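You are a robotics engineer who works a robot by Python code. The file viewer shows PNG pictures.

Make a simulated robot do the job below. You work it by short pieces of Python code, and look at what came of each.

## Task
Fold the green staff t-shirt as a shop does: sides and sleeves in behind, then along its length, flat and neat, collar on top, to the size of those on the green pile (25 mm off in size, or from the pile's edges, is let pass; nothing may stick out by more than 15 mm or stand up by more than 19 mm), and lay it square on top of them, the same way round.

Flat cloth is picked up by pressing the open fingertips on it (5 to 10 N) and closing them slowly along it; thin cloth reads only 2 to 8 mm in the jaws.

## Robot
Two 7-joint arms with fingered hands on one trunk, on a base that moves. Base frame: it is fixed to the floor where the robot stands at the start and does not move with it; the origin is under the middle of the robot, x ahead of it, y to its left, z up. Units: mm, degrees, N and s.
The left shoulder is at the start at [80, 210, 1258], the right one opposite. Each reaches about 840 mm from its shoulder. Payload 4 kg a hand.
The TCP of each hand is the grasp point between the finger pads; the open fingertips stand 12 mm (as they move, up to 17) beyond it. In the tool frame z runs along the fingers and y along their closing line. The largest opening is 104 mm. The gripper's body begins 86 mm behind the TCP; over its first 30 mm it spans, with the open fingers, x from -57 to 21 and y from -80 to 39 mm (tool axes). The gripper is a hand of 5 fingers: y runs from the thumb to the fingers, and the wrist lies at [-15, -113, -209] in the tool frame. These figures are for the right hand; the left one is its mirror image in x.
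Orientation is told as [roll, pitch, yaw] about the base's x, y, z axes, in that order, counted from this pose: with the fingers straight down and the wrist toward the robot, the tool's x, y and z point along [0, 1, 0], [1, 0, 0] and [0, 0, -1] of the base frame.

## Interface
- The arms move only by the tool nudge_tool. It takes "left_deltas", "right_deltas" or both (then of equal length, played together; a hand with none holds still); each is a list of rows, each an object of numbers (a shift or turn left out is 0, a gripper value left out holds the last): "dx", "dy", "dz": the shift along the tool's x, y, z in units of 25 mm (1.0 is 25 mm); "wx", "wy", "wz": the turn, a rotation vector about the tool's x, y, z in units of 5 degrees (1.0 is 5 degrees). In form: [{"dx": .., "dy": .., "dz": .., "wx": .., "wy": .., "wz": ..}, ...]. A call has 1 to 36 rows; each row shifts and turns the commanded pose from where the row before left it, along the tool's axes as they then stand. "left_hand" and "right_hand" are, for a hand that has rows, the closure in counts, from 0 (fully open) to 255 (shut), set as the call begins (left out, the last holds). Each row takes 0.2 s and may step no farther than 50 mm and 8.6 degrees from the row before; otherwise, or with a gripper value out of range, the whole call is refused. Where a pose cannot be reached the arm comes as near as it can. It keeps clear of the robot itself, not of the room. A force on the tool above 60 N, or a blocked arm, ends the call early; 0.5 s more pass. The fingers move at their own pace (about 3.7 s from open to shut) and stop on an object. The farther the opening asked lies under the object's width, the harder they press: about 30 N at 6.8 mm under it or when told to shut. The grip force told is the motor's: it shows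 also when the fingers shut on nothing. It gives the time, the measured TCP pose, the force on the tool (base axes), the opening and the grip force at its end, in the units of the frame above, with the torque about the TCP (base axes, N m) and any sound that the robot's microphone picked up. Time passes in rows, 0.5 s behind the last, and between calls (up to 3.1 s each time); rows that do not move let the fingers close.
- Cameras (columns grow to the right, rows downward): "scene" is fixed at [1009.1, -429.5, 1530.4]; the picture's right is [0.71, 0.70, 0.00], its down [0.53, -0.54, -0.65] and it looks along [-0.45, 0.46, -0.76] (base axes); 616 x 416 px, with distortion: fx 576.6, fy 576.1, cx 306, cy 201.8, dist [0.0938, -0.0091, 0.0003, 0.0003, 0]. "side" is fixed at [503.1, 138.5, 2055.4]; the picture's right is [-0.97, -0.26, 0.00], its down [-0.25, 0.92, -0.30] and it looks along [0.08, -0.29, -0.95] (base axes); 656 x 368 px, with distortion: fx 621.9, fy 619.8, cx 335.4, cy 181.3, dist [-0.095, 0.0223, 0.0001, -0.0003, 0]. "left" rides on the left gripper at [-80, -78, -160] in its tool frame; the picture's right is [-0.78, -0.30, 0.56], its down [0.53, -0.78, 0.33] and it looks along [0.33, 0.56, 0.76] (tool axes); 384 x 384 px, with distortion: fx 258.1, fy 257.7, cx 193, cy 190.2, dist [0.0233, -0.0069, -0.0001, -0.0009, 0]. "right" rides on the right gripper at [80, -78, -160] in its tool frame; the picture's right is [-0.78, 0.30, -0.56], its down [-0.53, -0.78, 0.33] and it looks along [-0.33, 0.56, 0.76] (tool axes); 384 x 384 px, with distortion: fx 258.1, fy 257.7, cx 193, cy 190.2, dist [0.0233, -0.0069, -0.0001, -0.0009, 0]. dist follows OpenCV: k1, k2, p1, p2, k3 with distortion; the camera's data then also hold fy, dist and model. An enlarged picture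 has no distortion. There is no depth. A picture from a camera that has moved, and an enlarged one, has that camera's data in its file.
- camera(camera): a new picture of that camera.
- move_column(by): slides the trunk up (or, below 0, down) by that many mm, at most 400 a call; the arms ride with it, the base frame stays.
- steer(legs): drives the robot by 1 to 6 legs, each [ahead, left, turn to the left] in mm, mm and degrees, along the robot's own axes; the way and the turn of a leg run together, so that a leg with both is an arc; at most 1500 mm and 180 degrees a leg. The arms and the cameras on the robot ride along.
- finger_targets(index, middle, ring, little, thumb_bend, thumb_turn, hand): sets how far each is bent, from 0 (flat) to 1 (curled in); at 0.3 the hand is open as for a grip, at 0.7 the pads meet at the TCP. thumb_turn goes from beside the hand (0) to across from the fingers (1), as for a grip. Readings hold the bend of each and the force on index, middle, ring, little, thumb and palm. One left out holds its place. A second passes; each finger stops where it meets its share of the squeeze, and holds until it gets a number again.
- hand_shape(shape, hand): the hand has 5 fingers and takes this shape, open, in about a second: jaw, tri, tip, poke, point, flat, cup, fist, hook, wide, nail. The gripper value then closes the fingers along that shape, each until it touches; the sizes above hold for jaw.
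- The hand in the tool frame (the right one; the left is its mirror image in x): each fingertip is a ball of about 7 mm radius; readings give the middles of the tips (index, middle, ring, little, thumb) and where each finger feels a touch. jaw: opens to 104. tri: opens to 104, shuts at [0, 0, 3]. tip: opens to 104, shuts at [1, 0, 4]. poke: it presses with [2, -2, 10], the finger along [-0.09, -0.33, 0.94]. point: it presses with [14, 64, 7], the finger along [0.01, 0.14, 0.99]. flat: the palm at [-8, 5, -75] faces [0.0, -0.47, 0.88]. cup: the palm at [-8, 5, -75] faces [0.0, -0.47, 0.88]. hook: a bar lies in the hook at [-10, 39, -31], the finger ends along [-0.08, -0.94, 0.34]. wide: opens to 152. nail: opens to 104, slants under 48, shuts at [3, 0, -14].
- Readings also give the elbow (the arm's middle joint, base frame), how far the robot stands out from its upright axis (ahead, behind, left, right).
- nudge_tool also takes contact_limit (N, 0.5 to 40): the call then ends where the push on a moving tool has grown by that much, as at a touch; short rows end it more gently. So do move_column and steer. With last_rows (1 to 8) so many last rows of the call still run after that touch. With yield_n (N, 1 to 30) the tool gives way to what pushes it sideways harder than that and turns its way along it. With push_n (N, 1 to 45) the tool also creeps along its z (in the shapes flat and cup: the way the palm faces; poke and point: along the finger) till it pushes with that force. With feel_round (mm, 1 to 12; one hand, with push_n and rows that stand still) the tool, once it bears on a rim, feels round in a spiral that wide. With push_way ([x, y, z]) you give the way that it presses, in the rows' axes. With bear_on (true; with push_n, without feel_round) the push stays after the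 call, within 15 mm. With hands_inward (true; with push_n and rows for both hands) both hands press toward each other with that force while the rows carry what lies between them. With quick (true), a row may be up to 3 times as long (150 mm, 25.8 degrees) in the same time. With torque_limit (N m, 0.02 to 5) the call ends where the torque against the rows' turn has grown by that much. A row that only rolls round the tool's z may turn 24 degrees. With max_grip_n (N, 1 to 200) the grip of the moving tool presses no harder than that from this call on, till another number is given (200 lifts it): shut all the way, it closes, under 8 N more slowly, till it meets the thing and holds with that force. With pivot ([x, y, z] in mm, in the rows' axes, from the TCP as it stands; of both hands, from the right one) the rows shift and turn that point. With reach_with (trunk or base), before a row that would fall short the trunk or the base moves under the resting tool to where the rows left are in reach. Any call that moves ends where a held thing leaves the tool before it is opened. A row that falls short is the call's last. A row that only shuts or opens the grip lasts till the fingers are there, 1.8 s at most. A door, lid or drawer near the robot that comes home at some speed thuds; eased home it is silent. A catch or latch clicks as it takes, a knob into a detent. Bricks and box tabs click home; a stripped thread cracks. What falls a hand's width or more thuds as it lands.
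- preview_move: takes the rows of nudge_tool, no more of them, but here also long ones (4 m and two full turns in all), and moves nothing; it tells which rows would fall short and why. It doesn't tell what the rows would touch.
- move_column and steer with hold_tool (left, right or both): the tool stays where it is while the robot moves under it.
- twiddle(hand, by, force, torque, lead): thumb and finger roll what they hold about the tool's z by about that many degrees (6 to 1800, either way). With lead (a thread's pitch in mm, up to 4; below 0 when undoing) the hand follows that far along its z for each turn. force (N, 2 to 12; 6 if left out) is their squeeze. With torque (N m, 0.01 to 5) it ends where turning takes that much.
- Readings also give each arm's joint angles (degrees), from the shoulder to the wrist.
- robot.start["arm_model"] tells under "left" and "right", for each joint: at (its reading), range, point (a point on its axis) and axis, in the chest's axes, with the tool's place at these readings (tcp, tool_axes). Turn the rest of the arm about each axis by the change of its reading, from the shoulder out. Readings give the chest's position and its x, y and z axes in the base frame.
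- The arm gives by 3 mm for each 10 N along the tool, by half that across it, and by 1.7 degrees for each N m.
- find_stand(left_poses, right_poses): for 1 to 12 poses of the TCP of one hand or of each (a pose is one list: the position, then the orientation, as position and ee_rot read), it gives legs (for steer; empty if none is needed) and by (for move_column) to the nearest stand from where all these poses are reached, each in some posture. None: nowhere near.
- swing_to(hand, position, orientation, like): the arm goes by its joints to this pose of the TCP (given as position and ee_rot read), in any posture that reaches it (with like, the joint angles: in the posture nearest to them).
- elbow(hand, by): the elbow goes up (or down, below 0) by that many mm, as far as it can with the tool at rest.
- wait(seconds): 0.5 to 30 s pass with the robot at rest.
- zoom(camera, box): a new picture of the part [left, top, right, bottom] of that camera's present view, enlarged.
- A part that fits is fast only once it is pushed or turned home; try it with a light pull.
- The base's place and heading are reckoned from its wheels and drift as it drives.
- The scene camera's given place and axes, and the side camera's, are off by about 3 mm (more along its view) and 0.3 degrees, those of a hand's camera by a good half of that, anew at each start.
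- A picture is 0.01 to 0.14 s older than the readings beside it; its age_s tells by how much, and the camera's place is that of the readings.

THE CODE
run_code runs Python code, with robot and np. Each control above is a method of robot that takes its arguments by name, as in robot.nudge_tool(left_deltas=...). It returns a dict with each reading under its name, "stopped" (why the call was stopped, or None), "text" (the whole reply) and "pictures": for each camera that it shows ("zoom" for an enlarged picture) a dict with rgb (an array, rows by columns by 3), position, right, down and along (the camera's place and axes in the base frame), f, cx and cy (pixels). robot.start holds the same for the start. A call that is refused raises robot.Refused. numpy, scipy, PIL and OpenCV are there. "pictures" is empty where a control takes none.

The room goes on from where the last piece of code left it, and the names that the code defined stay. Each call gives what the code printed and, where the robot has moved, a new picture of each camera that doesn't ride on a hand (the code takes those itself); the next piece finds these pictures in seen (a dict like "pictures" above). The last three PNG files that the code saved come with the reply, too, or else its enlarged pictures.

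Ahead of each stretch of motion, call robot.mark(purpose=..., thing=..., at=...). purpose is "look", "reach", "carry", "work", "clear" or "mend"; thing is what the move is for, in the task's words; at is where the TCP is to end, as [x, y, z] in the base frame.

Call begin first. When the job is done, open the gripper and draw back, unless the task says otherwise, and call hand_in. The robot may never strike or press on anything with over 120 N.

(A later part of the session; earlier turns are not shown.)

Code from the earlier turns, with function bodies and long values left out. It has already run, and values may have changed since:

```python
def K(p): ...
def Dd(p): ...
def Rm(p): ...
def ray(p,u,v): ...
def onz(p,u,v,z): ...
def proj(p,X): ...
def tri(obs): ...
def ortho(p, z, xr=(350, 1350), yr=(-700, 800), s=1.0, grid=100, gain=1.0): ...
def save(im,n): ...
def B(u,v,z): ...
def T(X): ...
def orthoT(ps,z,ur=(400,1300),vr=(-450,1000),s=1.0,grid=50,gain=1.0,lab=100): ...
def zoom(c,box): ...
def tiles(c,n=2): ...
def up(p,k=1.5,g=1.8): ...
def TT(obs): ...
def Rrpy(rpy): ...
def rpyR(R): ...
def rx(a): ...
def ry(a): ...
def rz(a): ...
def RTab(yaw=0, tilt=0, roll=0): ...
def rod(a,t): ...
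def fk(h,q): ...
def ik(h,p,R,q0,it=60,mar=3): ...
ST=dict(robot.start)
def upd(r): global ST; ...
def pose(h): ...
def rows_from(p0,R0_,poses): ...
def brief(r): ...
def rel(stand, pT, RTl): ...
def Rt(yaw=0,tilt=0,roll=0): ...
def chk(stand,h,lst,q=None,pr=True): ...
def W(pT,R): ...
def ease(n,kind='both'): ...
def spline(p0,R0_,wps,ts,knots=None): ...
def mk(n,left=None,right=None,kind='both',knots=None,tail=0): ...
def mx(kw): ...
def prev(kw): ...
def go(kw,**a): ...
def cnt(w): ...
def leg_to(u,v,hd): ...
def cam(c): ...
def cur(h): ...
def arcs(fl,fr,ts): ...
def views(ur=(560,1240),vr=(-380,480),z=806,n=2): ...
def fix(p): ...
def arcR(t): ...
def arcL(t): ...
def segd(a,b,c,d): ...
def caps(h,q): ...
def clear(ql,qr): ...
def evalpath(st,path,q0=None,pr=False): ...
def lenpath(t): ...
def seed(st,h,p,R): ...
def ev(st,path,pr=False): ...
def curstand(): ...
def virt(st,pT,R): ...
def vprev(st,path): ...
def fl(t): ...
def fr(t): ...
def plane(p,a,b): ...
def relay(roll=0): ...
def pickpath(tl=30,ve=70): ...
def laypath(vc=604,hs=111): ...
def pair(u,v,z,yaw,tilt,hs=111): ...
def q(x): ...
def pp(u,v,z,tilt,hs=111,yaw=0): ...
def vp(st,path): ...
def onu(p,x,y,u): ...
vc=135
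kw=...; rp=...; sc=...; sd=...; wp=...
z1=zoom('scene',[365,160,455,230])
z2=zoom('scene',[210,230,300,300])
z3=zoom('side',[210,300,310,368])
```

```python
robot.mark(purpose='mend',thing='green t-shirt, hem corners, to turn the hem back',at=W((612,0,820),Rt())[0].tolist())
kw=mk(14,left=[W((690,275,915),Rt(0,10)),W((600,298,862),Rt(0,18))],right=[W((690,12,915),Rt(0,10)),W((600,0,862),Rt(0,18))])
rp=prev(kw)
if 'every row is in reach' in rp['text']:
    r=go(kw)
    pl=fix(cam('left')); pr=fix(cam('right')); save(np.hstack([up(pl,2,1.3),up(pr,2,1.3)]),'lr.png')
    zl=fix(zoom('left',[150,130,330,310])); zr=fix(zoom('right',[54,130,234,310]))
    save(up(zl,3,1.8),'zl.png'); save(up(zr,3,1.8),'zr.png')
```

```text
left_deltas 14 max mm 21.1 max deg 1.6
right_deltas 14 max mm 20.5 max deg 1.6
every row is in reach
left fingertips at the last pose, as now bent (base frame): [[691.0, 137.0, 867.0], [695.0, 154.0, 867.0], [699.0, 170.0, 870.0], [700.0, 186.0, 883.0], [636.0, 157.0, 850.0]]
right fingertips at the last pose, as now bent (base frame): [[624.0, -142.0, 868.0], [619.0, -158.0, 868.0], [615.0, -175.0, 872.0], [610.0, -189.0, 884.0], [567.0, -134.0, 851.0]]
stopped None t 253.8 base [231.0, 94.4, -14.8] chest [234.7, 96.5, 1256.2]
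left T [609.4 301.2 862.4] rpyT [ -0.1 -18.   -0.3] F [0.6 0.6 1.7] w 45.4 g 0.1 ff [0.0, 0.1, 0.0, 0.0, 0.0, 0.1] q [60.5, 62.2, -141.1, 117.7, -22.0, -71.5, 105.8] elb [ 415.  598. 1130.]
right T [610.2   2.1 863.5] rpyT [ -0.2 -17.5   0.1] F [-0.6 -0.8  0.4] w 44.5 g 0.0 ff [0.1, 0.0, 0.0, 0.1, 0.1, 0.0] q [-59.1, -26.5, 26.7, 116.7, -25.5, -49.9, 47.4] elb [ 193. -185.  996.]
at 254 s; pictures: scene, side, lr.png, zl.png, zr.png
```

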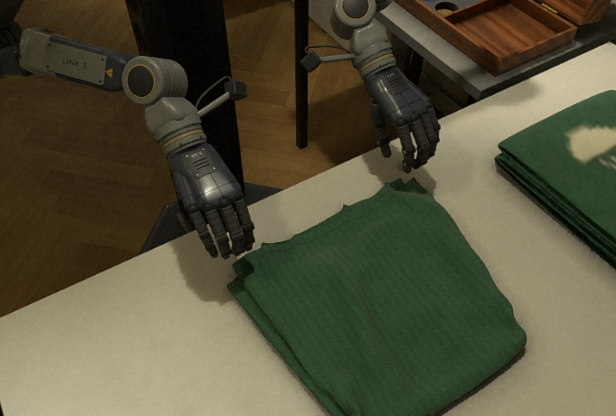

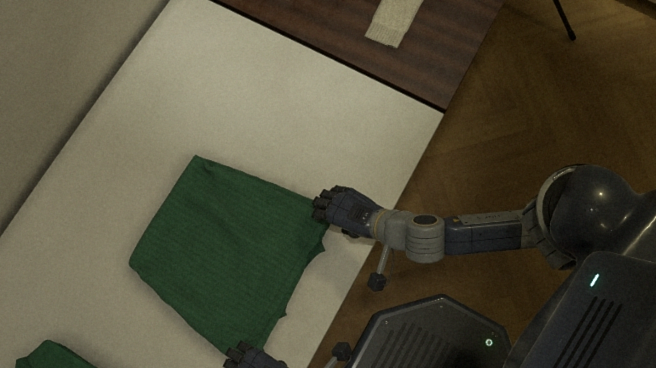

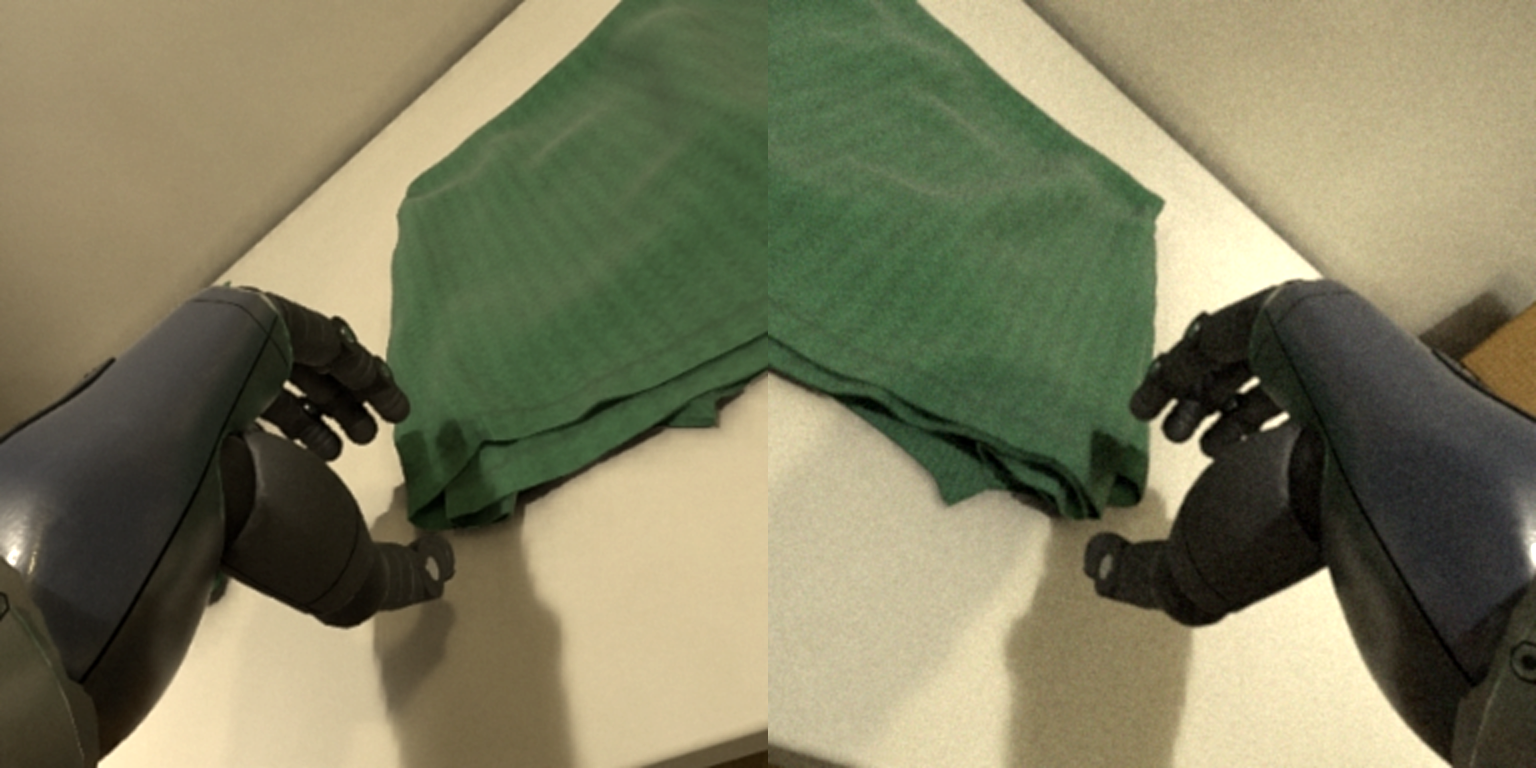

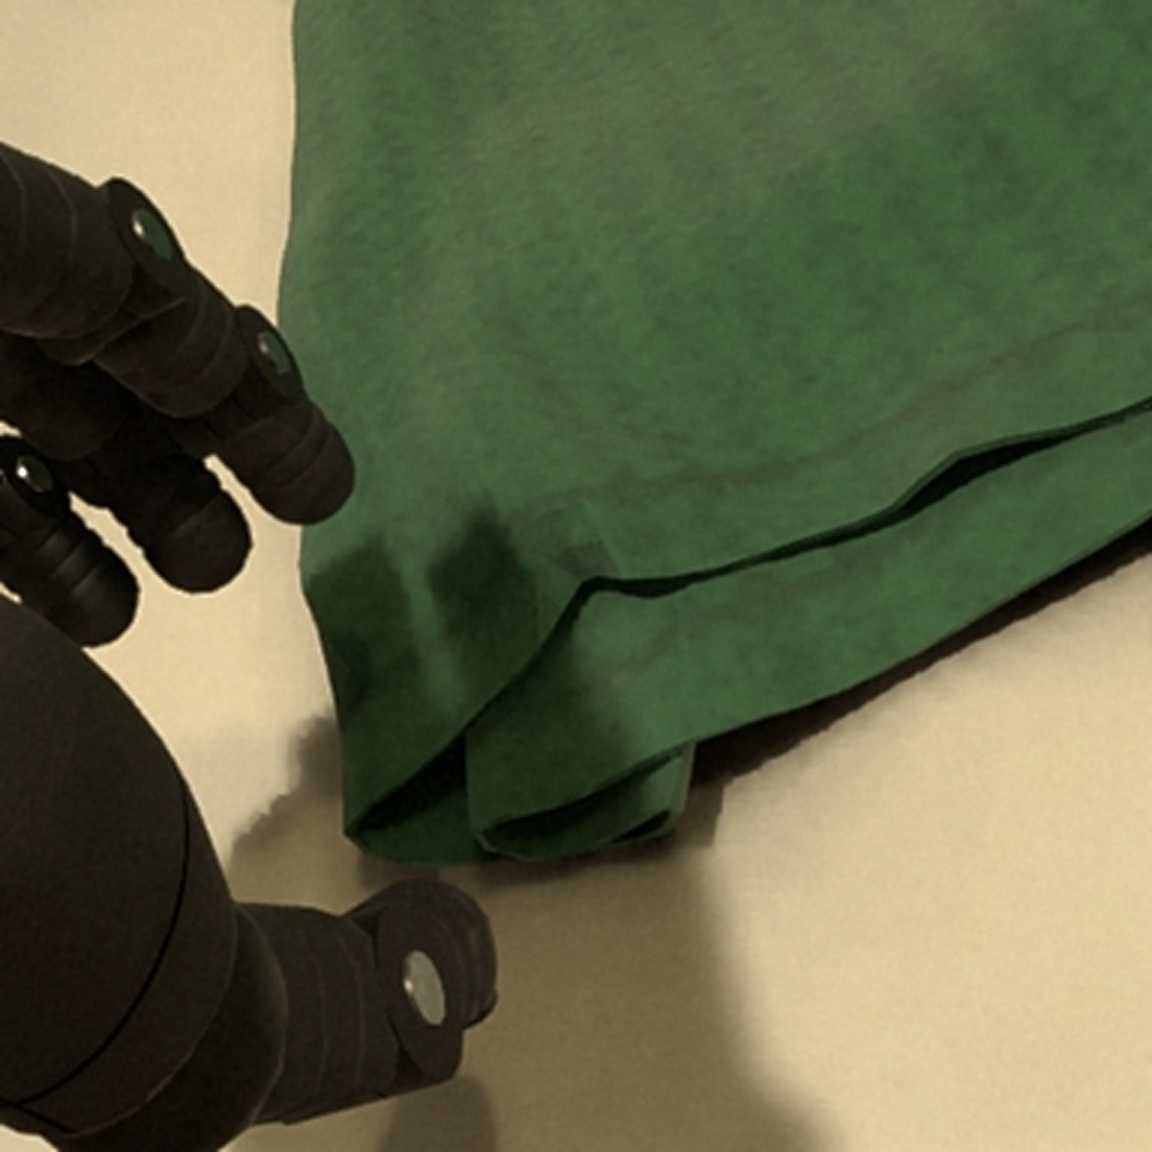

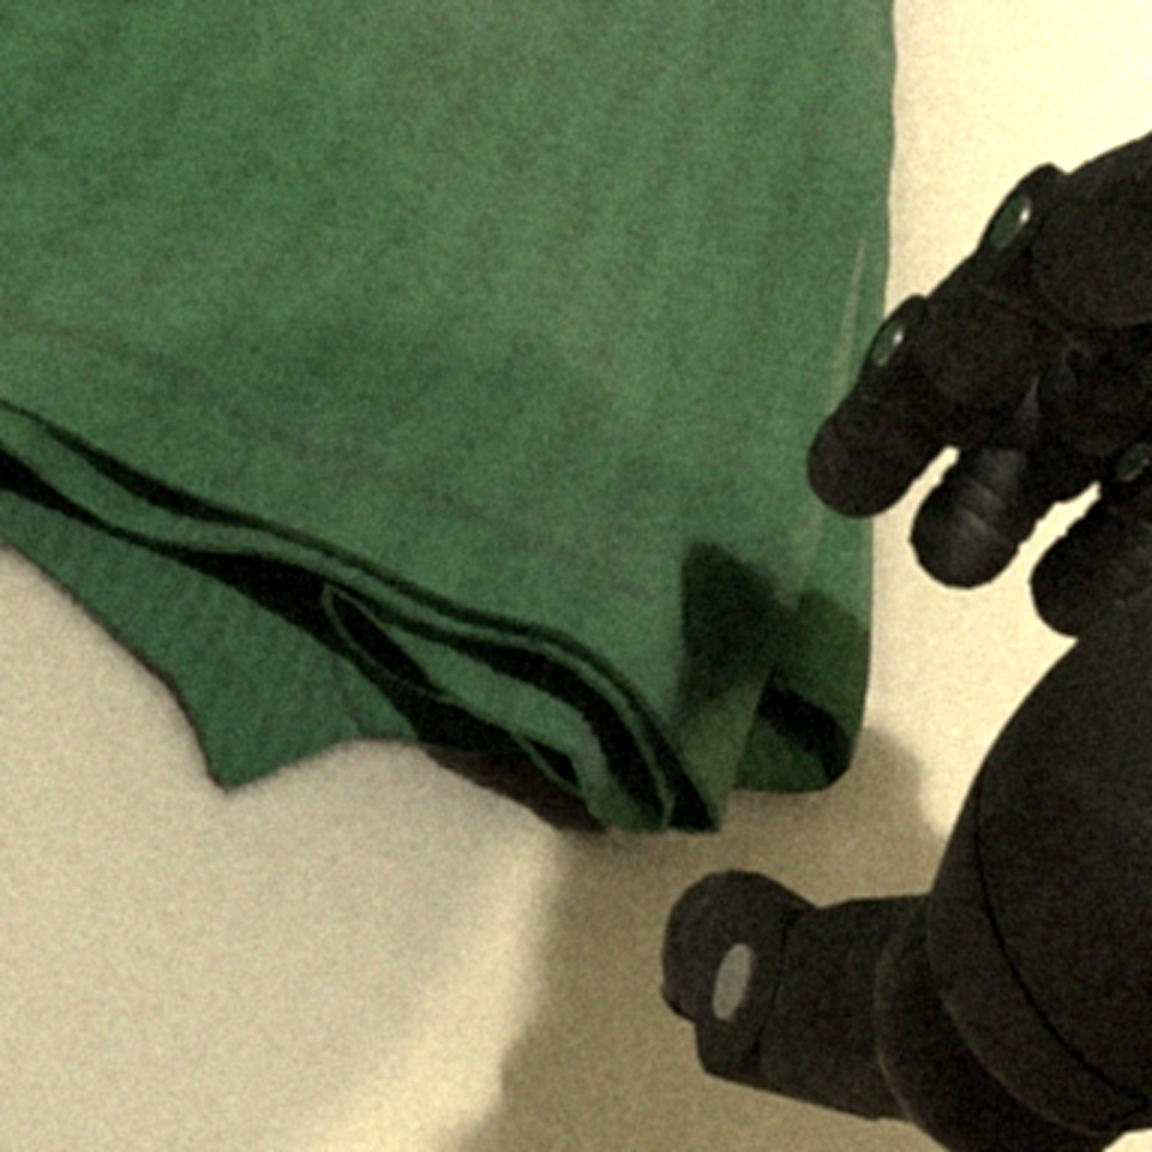

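```python
def Q(p,x,y,k): return (p,(x+.5)/k-.5,(y+.5)/k-.5)
for nm,obs in dict(Louter=[Q(zl,345,832,3),Q(z1,665,205,2),Q(z3,497,745,2)],Linner=[Q(zl,478,835,3),Q(z1,505,210,2),Q(z3,597,673,2)],
   Lflap=[Q(zl,672,825,3),Q(z1,318,266,2),Q(z3,709,559,2)],Lkink=[Q(zl,590,578,3),Q(z1,400,369,2)],
   Lcollar=[Q(pl,717,427,2),Q(z3,946,163,2)],
   Router=[Q(zr,720,830,3),Q(z2,340,418,2)],Rsh=[Q(zr,850,770,3),Q(z2,278,660,2)],Rcollar=[Q(zr,227,790,3),Q(z2,705,148,2)],Rtop=[Q(zr,560,635,3),Q(z2,552,263,2)]).items():
    print(nm,TT(obs))
print('table edge',np.round(T(onz(pl,700/2,752/2,800))),np.round(T(onz(pl,765/2,733/2,800))),np.round(T(onz(pr,20/2,755/2,800))))
print(ST['left_fingertips'],ST['right_fingertips'])
save(np.hstack([orthoT([pl,zl],815,ur=(560,720),vr=(180,360),s=4,gain=1.8,grid=10,lab=20),orthoT([pr,zr],815,ur=(560,720),vr=(-70,110),s=4,gain=1.8,grid=10,lab=20)]),'o.png')
z4=zoom('side',[120,140,340,368]); save(orthoT([z4],815,ur=(560,980),vr=(-80,360),s=2.2,gain=2.4),'o2.png')
```

```text
Louter (array([616. , 323.3, 817. ]), [0.6, 0.4, 0.2])
Linner (array([605.6, 303.5, 816.7]), [0.5, 0.8, 1.1])
Lflap (array([597.3, 277.8, 811.8]), [1.8, 1.2, 2.3])
Lkink (array([625.6, 270.8, 824.4]), [3.0, 3.0])
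Lcollar (array([598.9, 195.3, 797.2]), [0.4, 0.4])
Router (array([611.7, -16. , 813.3]), [1.7, 1.7])
Rsh (array([636.8, -38.1, 809.4]), [1.4, 1.4])
Rcollar (array([590.7,  46.2, 801.5]), [1.0, 1.0])
Rtop (array([614.9,  17.3, 826.9]), [5.1, 5.1])
table edge [511. 254. 800.] [511. 236. 800.] [509.  54. 800.]
[[-5.8, 30.5, 4.3], [11.4, 30.2, 4.0], [27.8, 30.6, 1.4], [42.9, 32.2, -12.0], [0.2, -31.3, 3.2]] [[5.7, 29.6, 3.8], [-10.9, 29.7, 4.0], [-28.4, 30.5, -0.2], [-43.2, 32.1, -12.1], [0.0, -29.6, 2.7]]
at 254 s; pictures: o.png, o2.png
```

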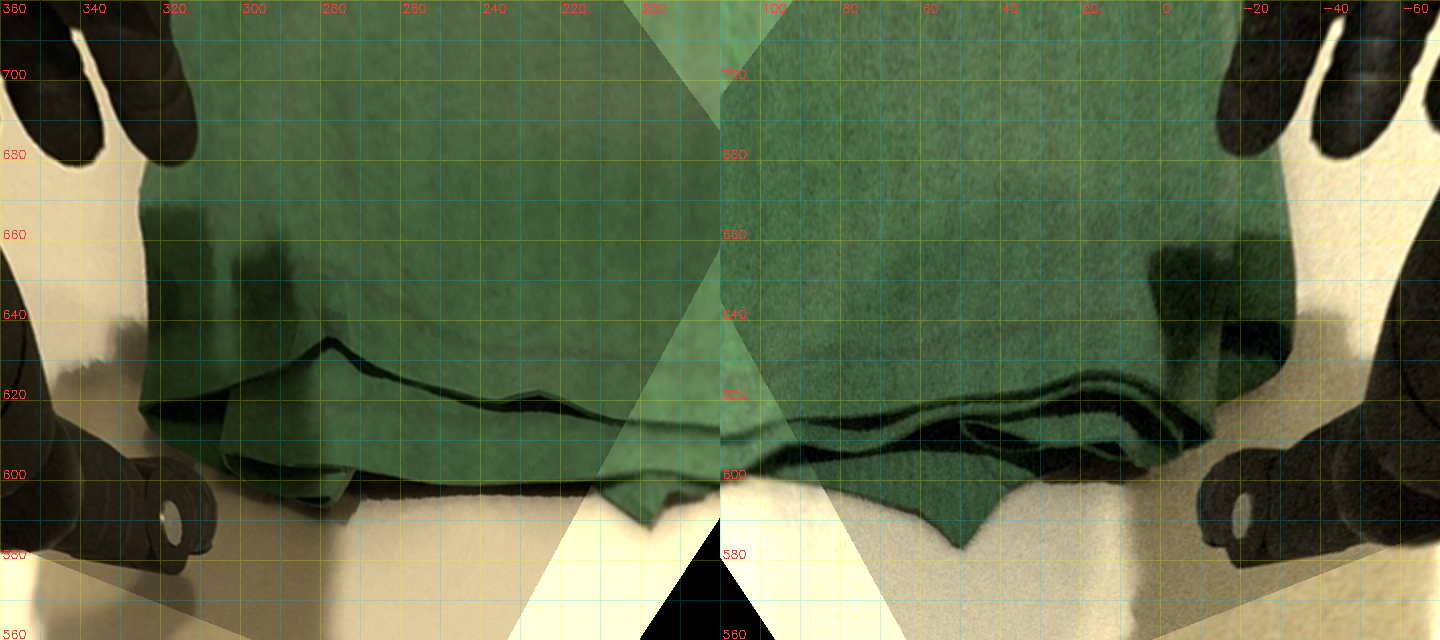

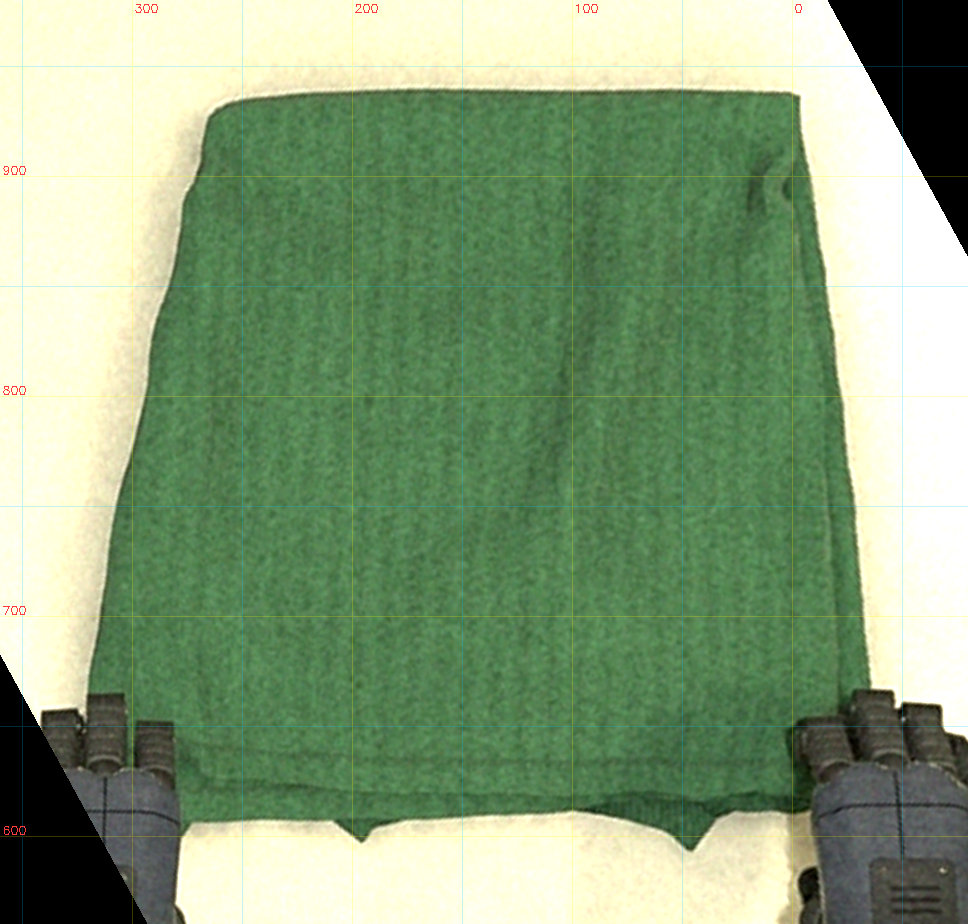

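```python
kw=mk(8,left=[W((612,294,835),Rt(0,18)),W((616,294,820.5),Rt(0,18))],right=[W((618,10,838),Rt(0,18)),W((622,10,823),Rt(0,18))],tail=1)
r=go(kw,contact_limit=8)
zl=fix(zoom('left',[150,150,310,310])); zr=fix(zoom('right',[74,150,234,310]))
save(np.hstack([up(zl,2,1.9),up(zr,2,1.9)]),'a.png')
if r['stopped'] is None:
    kw=mk(9,left=[W((629,294,817),Rt(0,16))],right=[W((630,10,819),Rt(0,16))],kind='lin',tail=3)
    r=go(kw,left_hand=255,right_hand=255)
    print(r['left_fingertips'],r['right_fingertips'])
    zl=fix(zoom('left',[150,150,310,310])); zr=fix(zoom('right',[74,150,234,310]))
    save(np.hstack([up(zl,2,1.9),up(zr,2,1.9)]),'b.png')
    save(up(zoom('scene',[200,130,470,320]),2,2.4),'c.png')
```

```text
stopped None t 256.5 base [231.0, 94.4, -14.8] chest [234.3, 96.5, 1255.2]
left T [626.2 298.5 821.9] rpyT [ -0.2 -17.7   0.3] F [-1.4  1.2  4.6] w 45.6 g 0.0 ff [0.1, 0.0, 0.0, 0.1, 3.8, 0.0] q [58.0, 58.3, -140.8, 108.4, -23.5, -67.5, 108.6] elb [ 420.  585. 1111.]
right T [632.3  14.7 822.5] rpyT [ -0.1 -18.1   0.1] F [-0.6 -0.6  1.5] w 44.5 g 0.1 ff [0.0, 0.0, 0.0, 0.0, 0.1, 0.0] q [-58.4, -21.1, 26.4, 106.1, -30.0, -43.6, 50.2] elb [ 205. -163.  982.]
stopped None t 259.3 base [231.0, 94.3, -14.8] chest [234.7, 96.6, 1255.2]
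left T [639.1 297.4 816.6] rpyT [  0.2 -16.2   0.1] F [-0.4 -1.1  1.4] w 0.0 g 30.0 ff [0.0, 0.0, 0.0, 0.0, 0.1, 0.0] q [56.1, 58.5, -137.8, 106.1, -19.6, -65.3, 106.6] elb [ 426.  582. 1111.]
right T [639.9  13.5 819.8] rpyT [  0.3 -16.5  -0. ] F [-1.3  1.5  3.6] w 0.0 g 30.1 ff [0.0, 0.0, 0.1, 0.0, 0.0, 0.1] q [-59.1, -19.1, 29.5, 105.1, -25.3, -44.1, 45.3] elb [ 211. -155.  978.]
[[-6.2, 4.7, 4.9], [12.3, -1.2, 2.9], [27.7, 0.4, -0.4], [42.5, 0.6, -12.1], [1.9, -4.5, 2.9]] [[7.5, 6.0, 4.8], [-8.4, 5.8, 5.8], [-28.0, 0.3, -0.5], [-43.7, 2.7, -12.4], [0.7, -8.3, 4.4]]
at 260 s; pictures: scene, side, a.png, b.png, c.png
```

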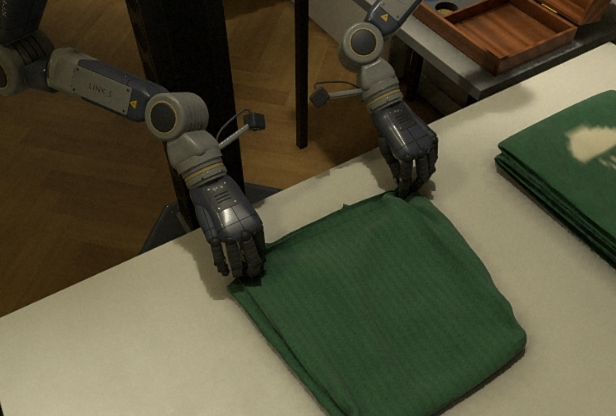

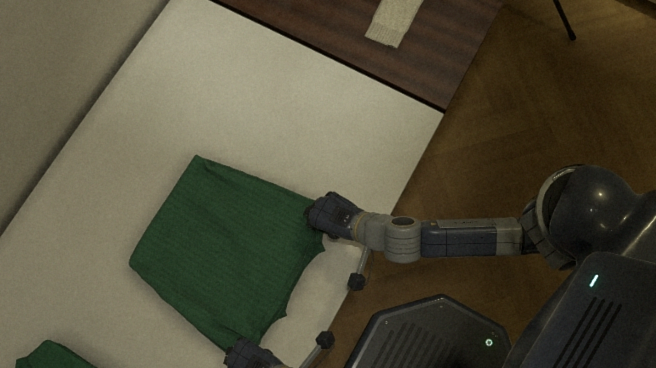

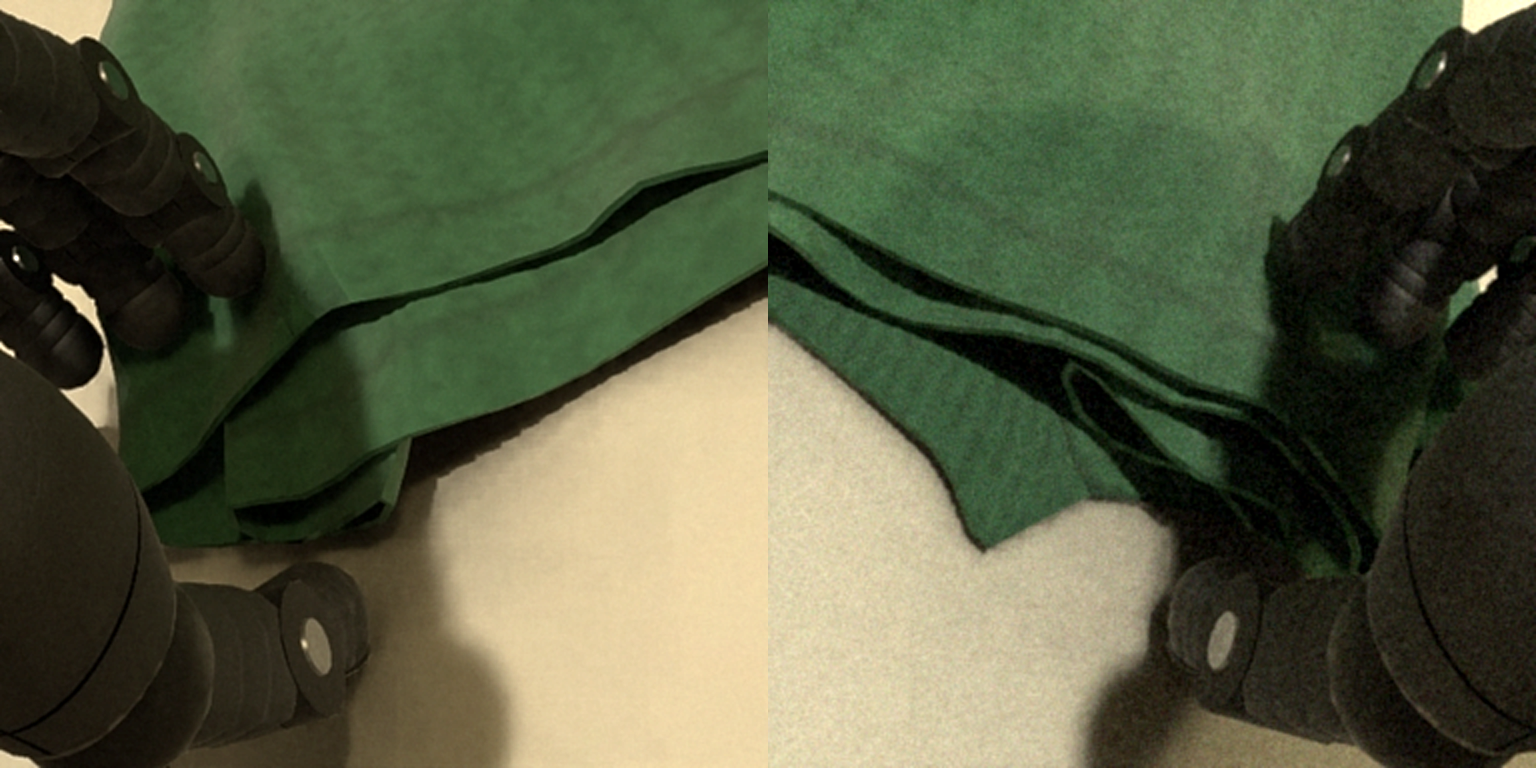

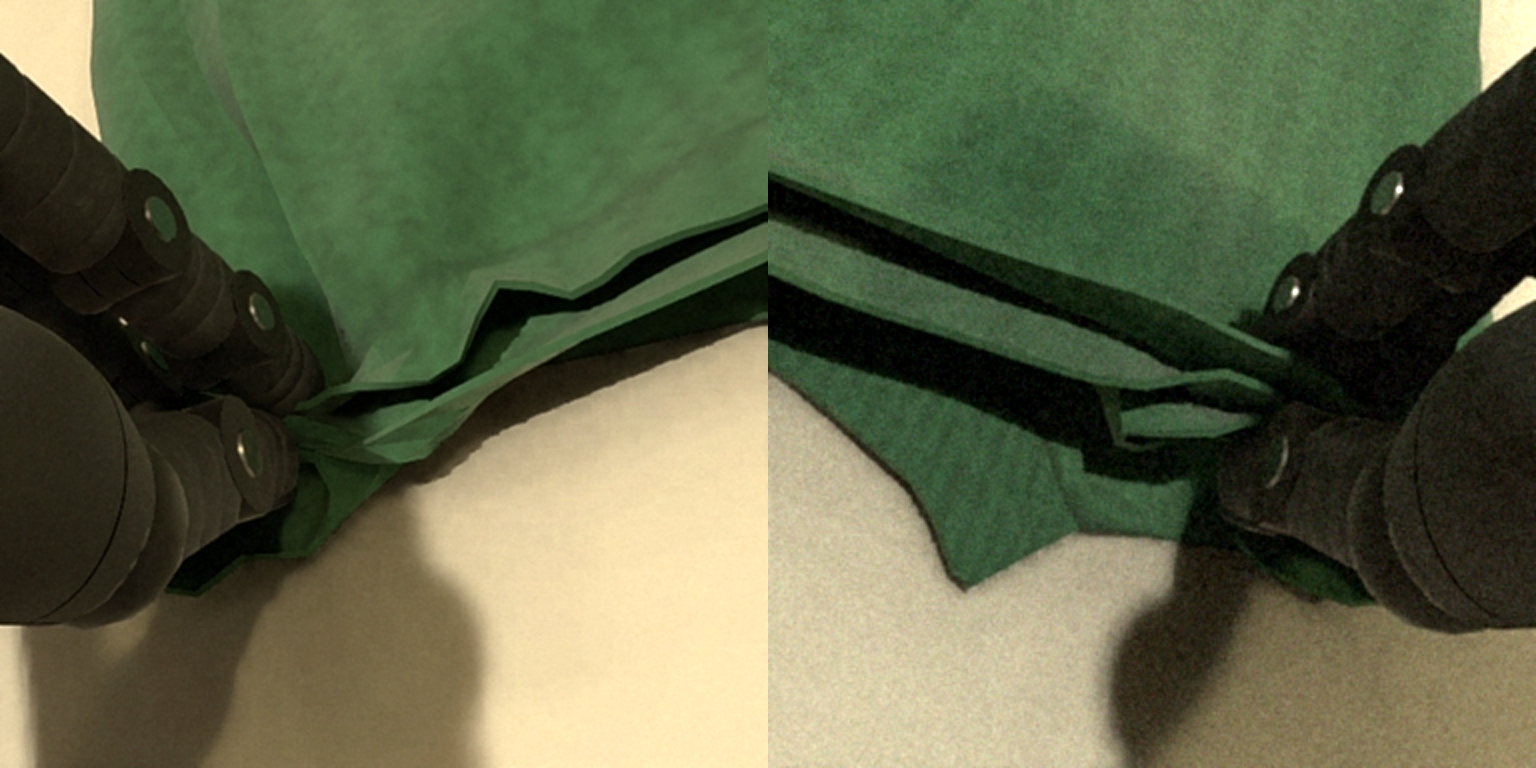

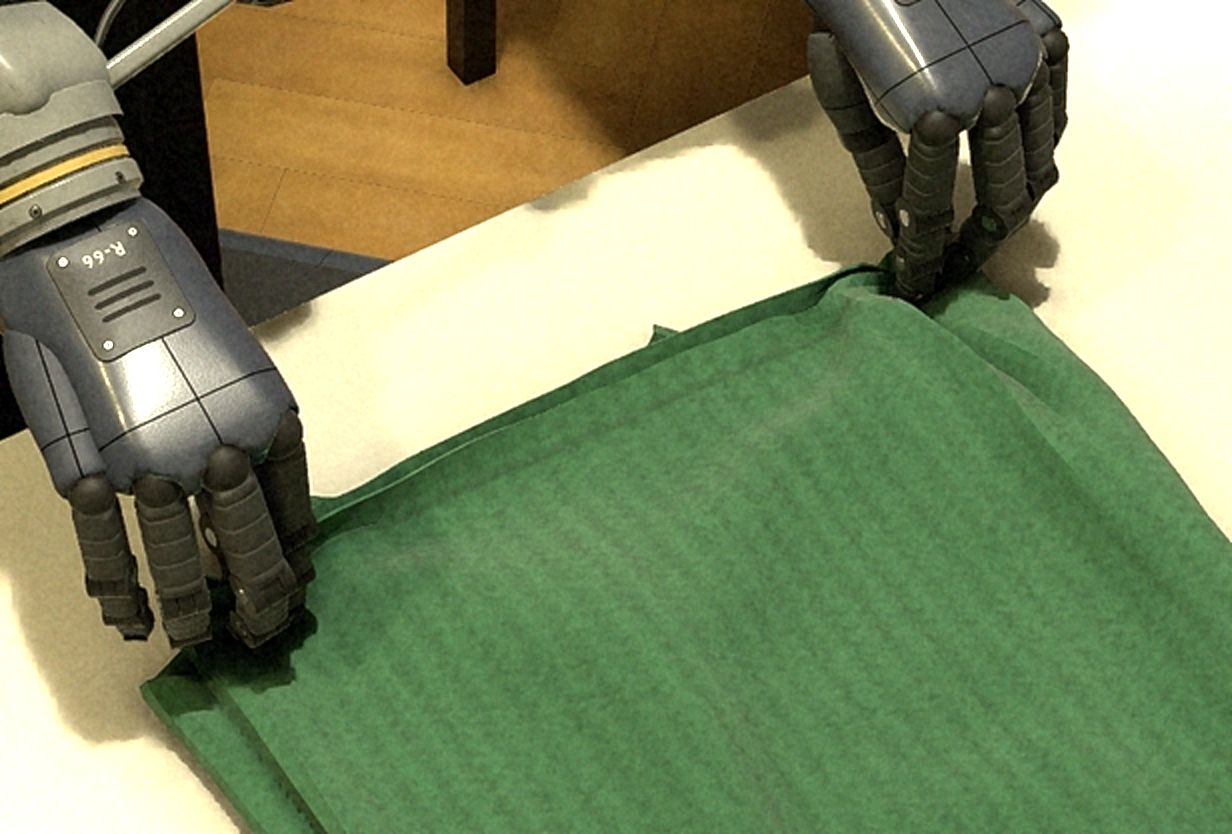

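```python
robot.mark(purpose='mend',thing='green t-shirt, hem half turned back to reach the side flaps',at=W((1098,10,828),Rt())[0].tolist())
kw=mk(10,left=[W((642,293,860),Rt(0,15)),W((690,292,915),Rt(0,15))],right=[W((643,10,860),Rt(0,15)),W((690,10,915),Rt(0,15))])
r=go(kw)
pl=fix(cam('left')); pr=fix(cam('right')); save(np.hstack([up(pl,2,1.6),up(pr,2,1.6)]),'lr.png')
save(up(zoom('side',[160,180,380,368]),2,2.6),'c.png')
```

```text
stopped None t 263.1 base [231.0, 94.4, -14.8] chest [235.6, 96.7, 1255.7]
left T [699.9 296.3 913.9] rpyT [ -0.4 -15.   -0.2] F [ 0.7 -0.3  0.2] w 0.0 g 29.8 ff [0.0, 0.1, 0.0, 0.0, 0.1, 0.1] q [51.0, 72.8, -119.7, 112.1, 5.1, -63.5, 94.9] elb [ 460.  591. 1177.]
right T [701.   14.6 914.4] rpyT [ -0.1 -15.    0.1] F [-1.4  0.7  0. ] w 0.0 g 30.0 ff [0.1, 0.0, 0.0, 0.0, 0.1, 0.1] q [-56.2, 3.2, 43.0, 110.0, -12.5, -61.1, 11.8] elb [270. -53. 955.]
at 264 s; pictures: scene, side, lr.png, c.png
```

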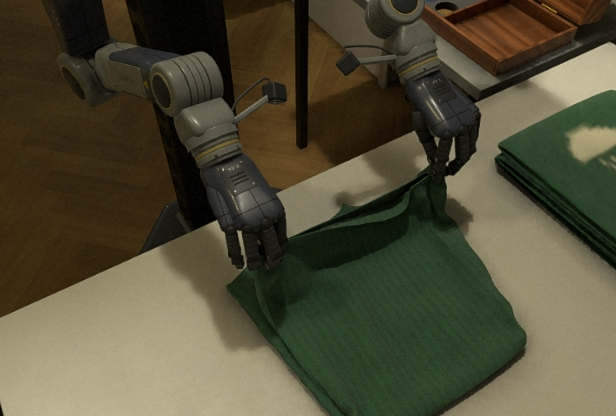

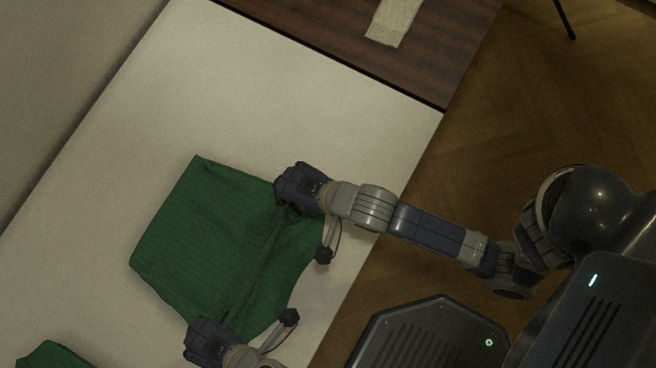

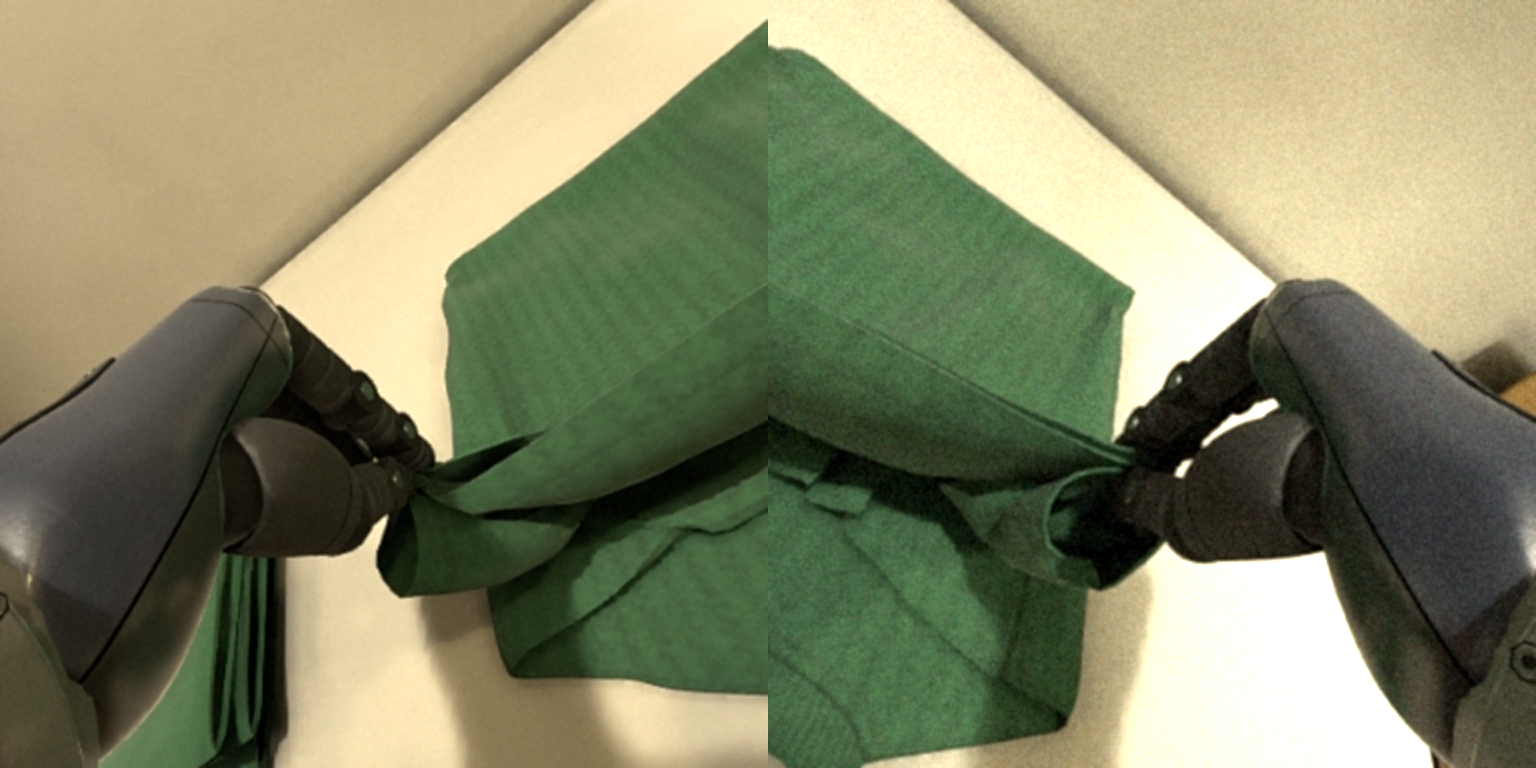

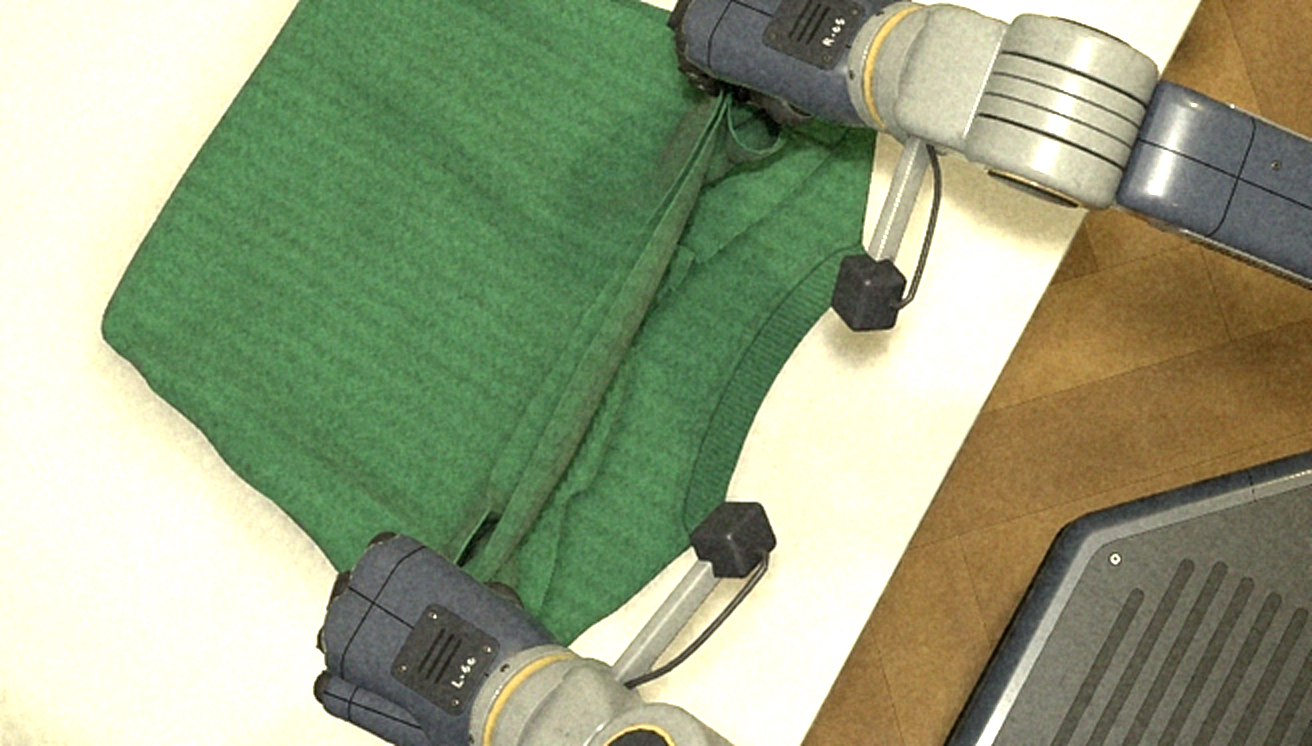

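```python
kw=mk(7,left=[W((770,286,975),Rt(0,17))],right=[W((770,4,975),Rt(0,17))])
r=go(kw)
r=upd(robot.steer(legs=[[140,0,0]])); brief(r); print(curstand(),r['stands out'])
pl=cam('left'); pr=cam('right'); save(np.hstack([up(pl,2,1.6),up(pr,2,1.6)]),'lr.png')
save(up(cam('side'),2,2.2),'c.png')
kw=mk(18,left=[W((1000,274,945),Rt(0,22)),W((1065,270,880),Rt(0,26)),W((1098,268,832),Rt(0,28))],right=[W((1000,-8,945),Rt(0,22)),W((1065,-12,880),Rt(0,26)),W((1098,-14,832),Rt(0,28))])
rp=prev(kw)
```

```text
stopped None t 265.6 base [231.0, 94.4, -14.8] chest [236.5, 96.6, 1255.6]
left T [780.7 289.9 974.8] rpyT [  0.1 -16.9   0.3] F [-0.8  0.6  0.6] w 0.0 g 29.8 ff [0.0, 0.1, 0.0, 0.0, 0.0, 0.0] q [43.2, 81.4, -107.5, 102.5, 20.6, -60.1, 87.0] elb [ 495.  571. 1217.]
right T [779.7   7.5 974.4] rpyT [  0.1 -16.5  -0.3] F [-0.9  0.7  1.8] w 0.0 g 30.0 ff [0.0, 0.0, 0.0, 0.1, 0.1, 0.0] q [-45.8, 27.1, 45.3, 101.0, -14.7, -65.7, -7.4] elb [358.  35. 982.]
stopped None t 267.7 base [370.3, 58.9, -14.7] chest [375.3, 60.3, 1255.6]
left T [923.9 287.  974.9] rpyT [  0.1 -16.9   0.2] F [-1.   1.6 -1. ] w 0.0 g 30.4 ff [0.0, 0.0, 0.1, 0.0, 0.1, 0.1] q [43.3, 81.4, -107.5, 102.6, 20.6, -60.1, 87.0] elb [ 638.  569. 1217.]
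right T [922.9   4.3 974.4] rpyT [  0.1 -16.6  -0.4] F [-1.7  0.4  1.1] w 0.0 g 29.8 ff [0.0, 0.1, 0.0, 0.0, 0.0, 0.1] q [-45.8, 27.0, 45.3, 101.0, -14.7, -65.6, -7.3] elb [502.  32. 982.]
(np.float64(336.06728805249315), np.float64(140.32162741596545), -1.0999999999999996, 1255.6) [620.0, 270.0, 500.0, 300.0]
left_deltas 18 max mm 18.7 max deg 1.0
right_deltas 18 max mm 18.8 max deg 1.0
every row is in reach
left fingertips at the last pose, as now bent (base frame): [[1146.0, -5.0, 830.0], [1147.0, 16.0, 829.0], [1148.0, 31.0, 832.0], [1146.0, 46.0, 843.0], [1143.0, 7.0, 831.0]]
right fingertips at the last pose, as now bent (base frame): [[1083.0, -265.0, 830.0], [1081.0, -280.0, 830.0], [1068.0, -298.0, 832.0], [1061.0, -311.0, 844.0], [1070.0, -269.0, 825.0]]
at 268 s; pictures: scene, side, lr.png, c.png
```

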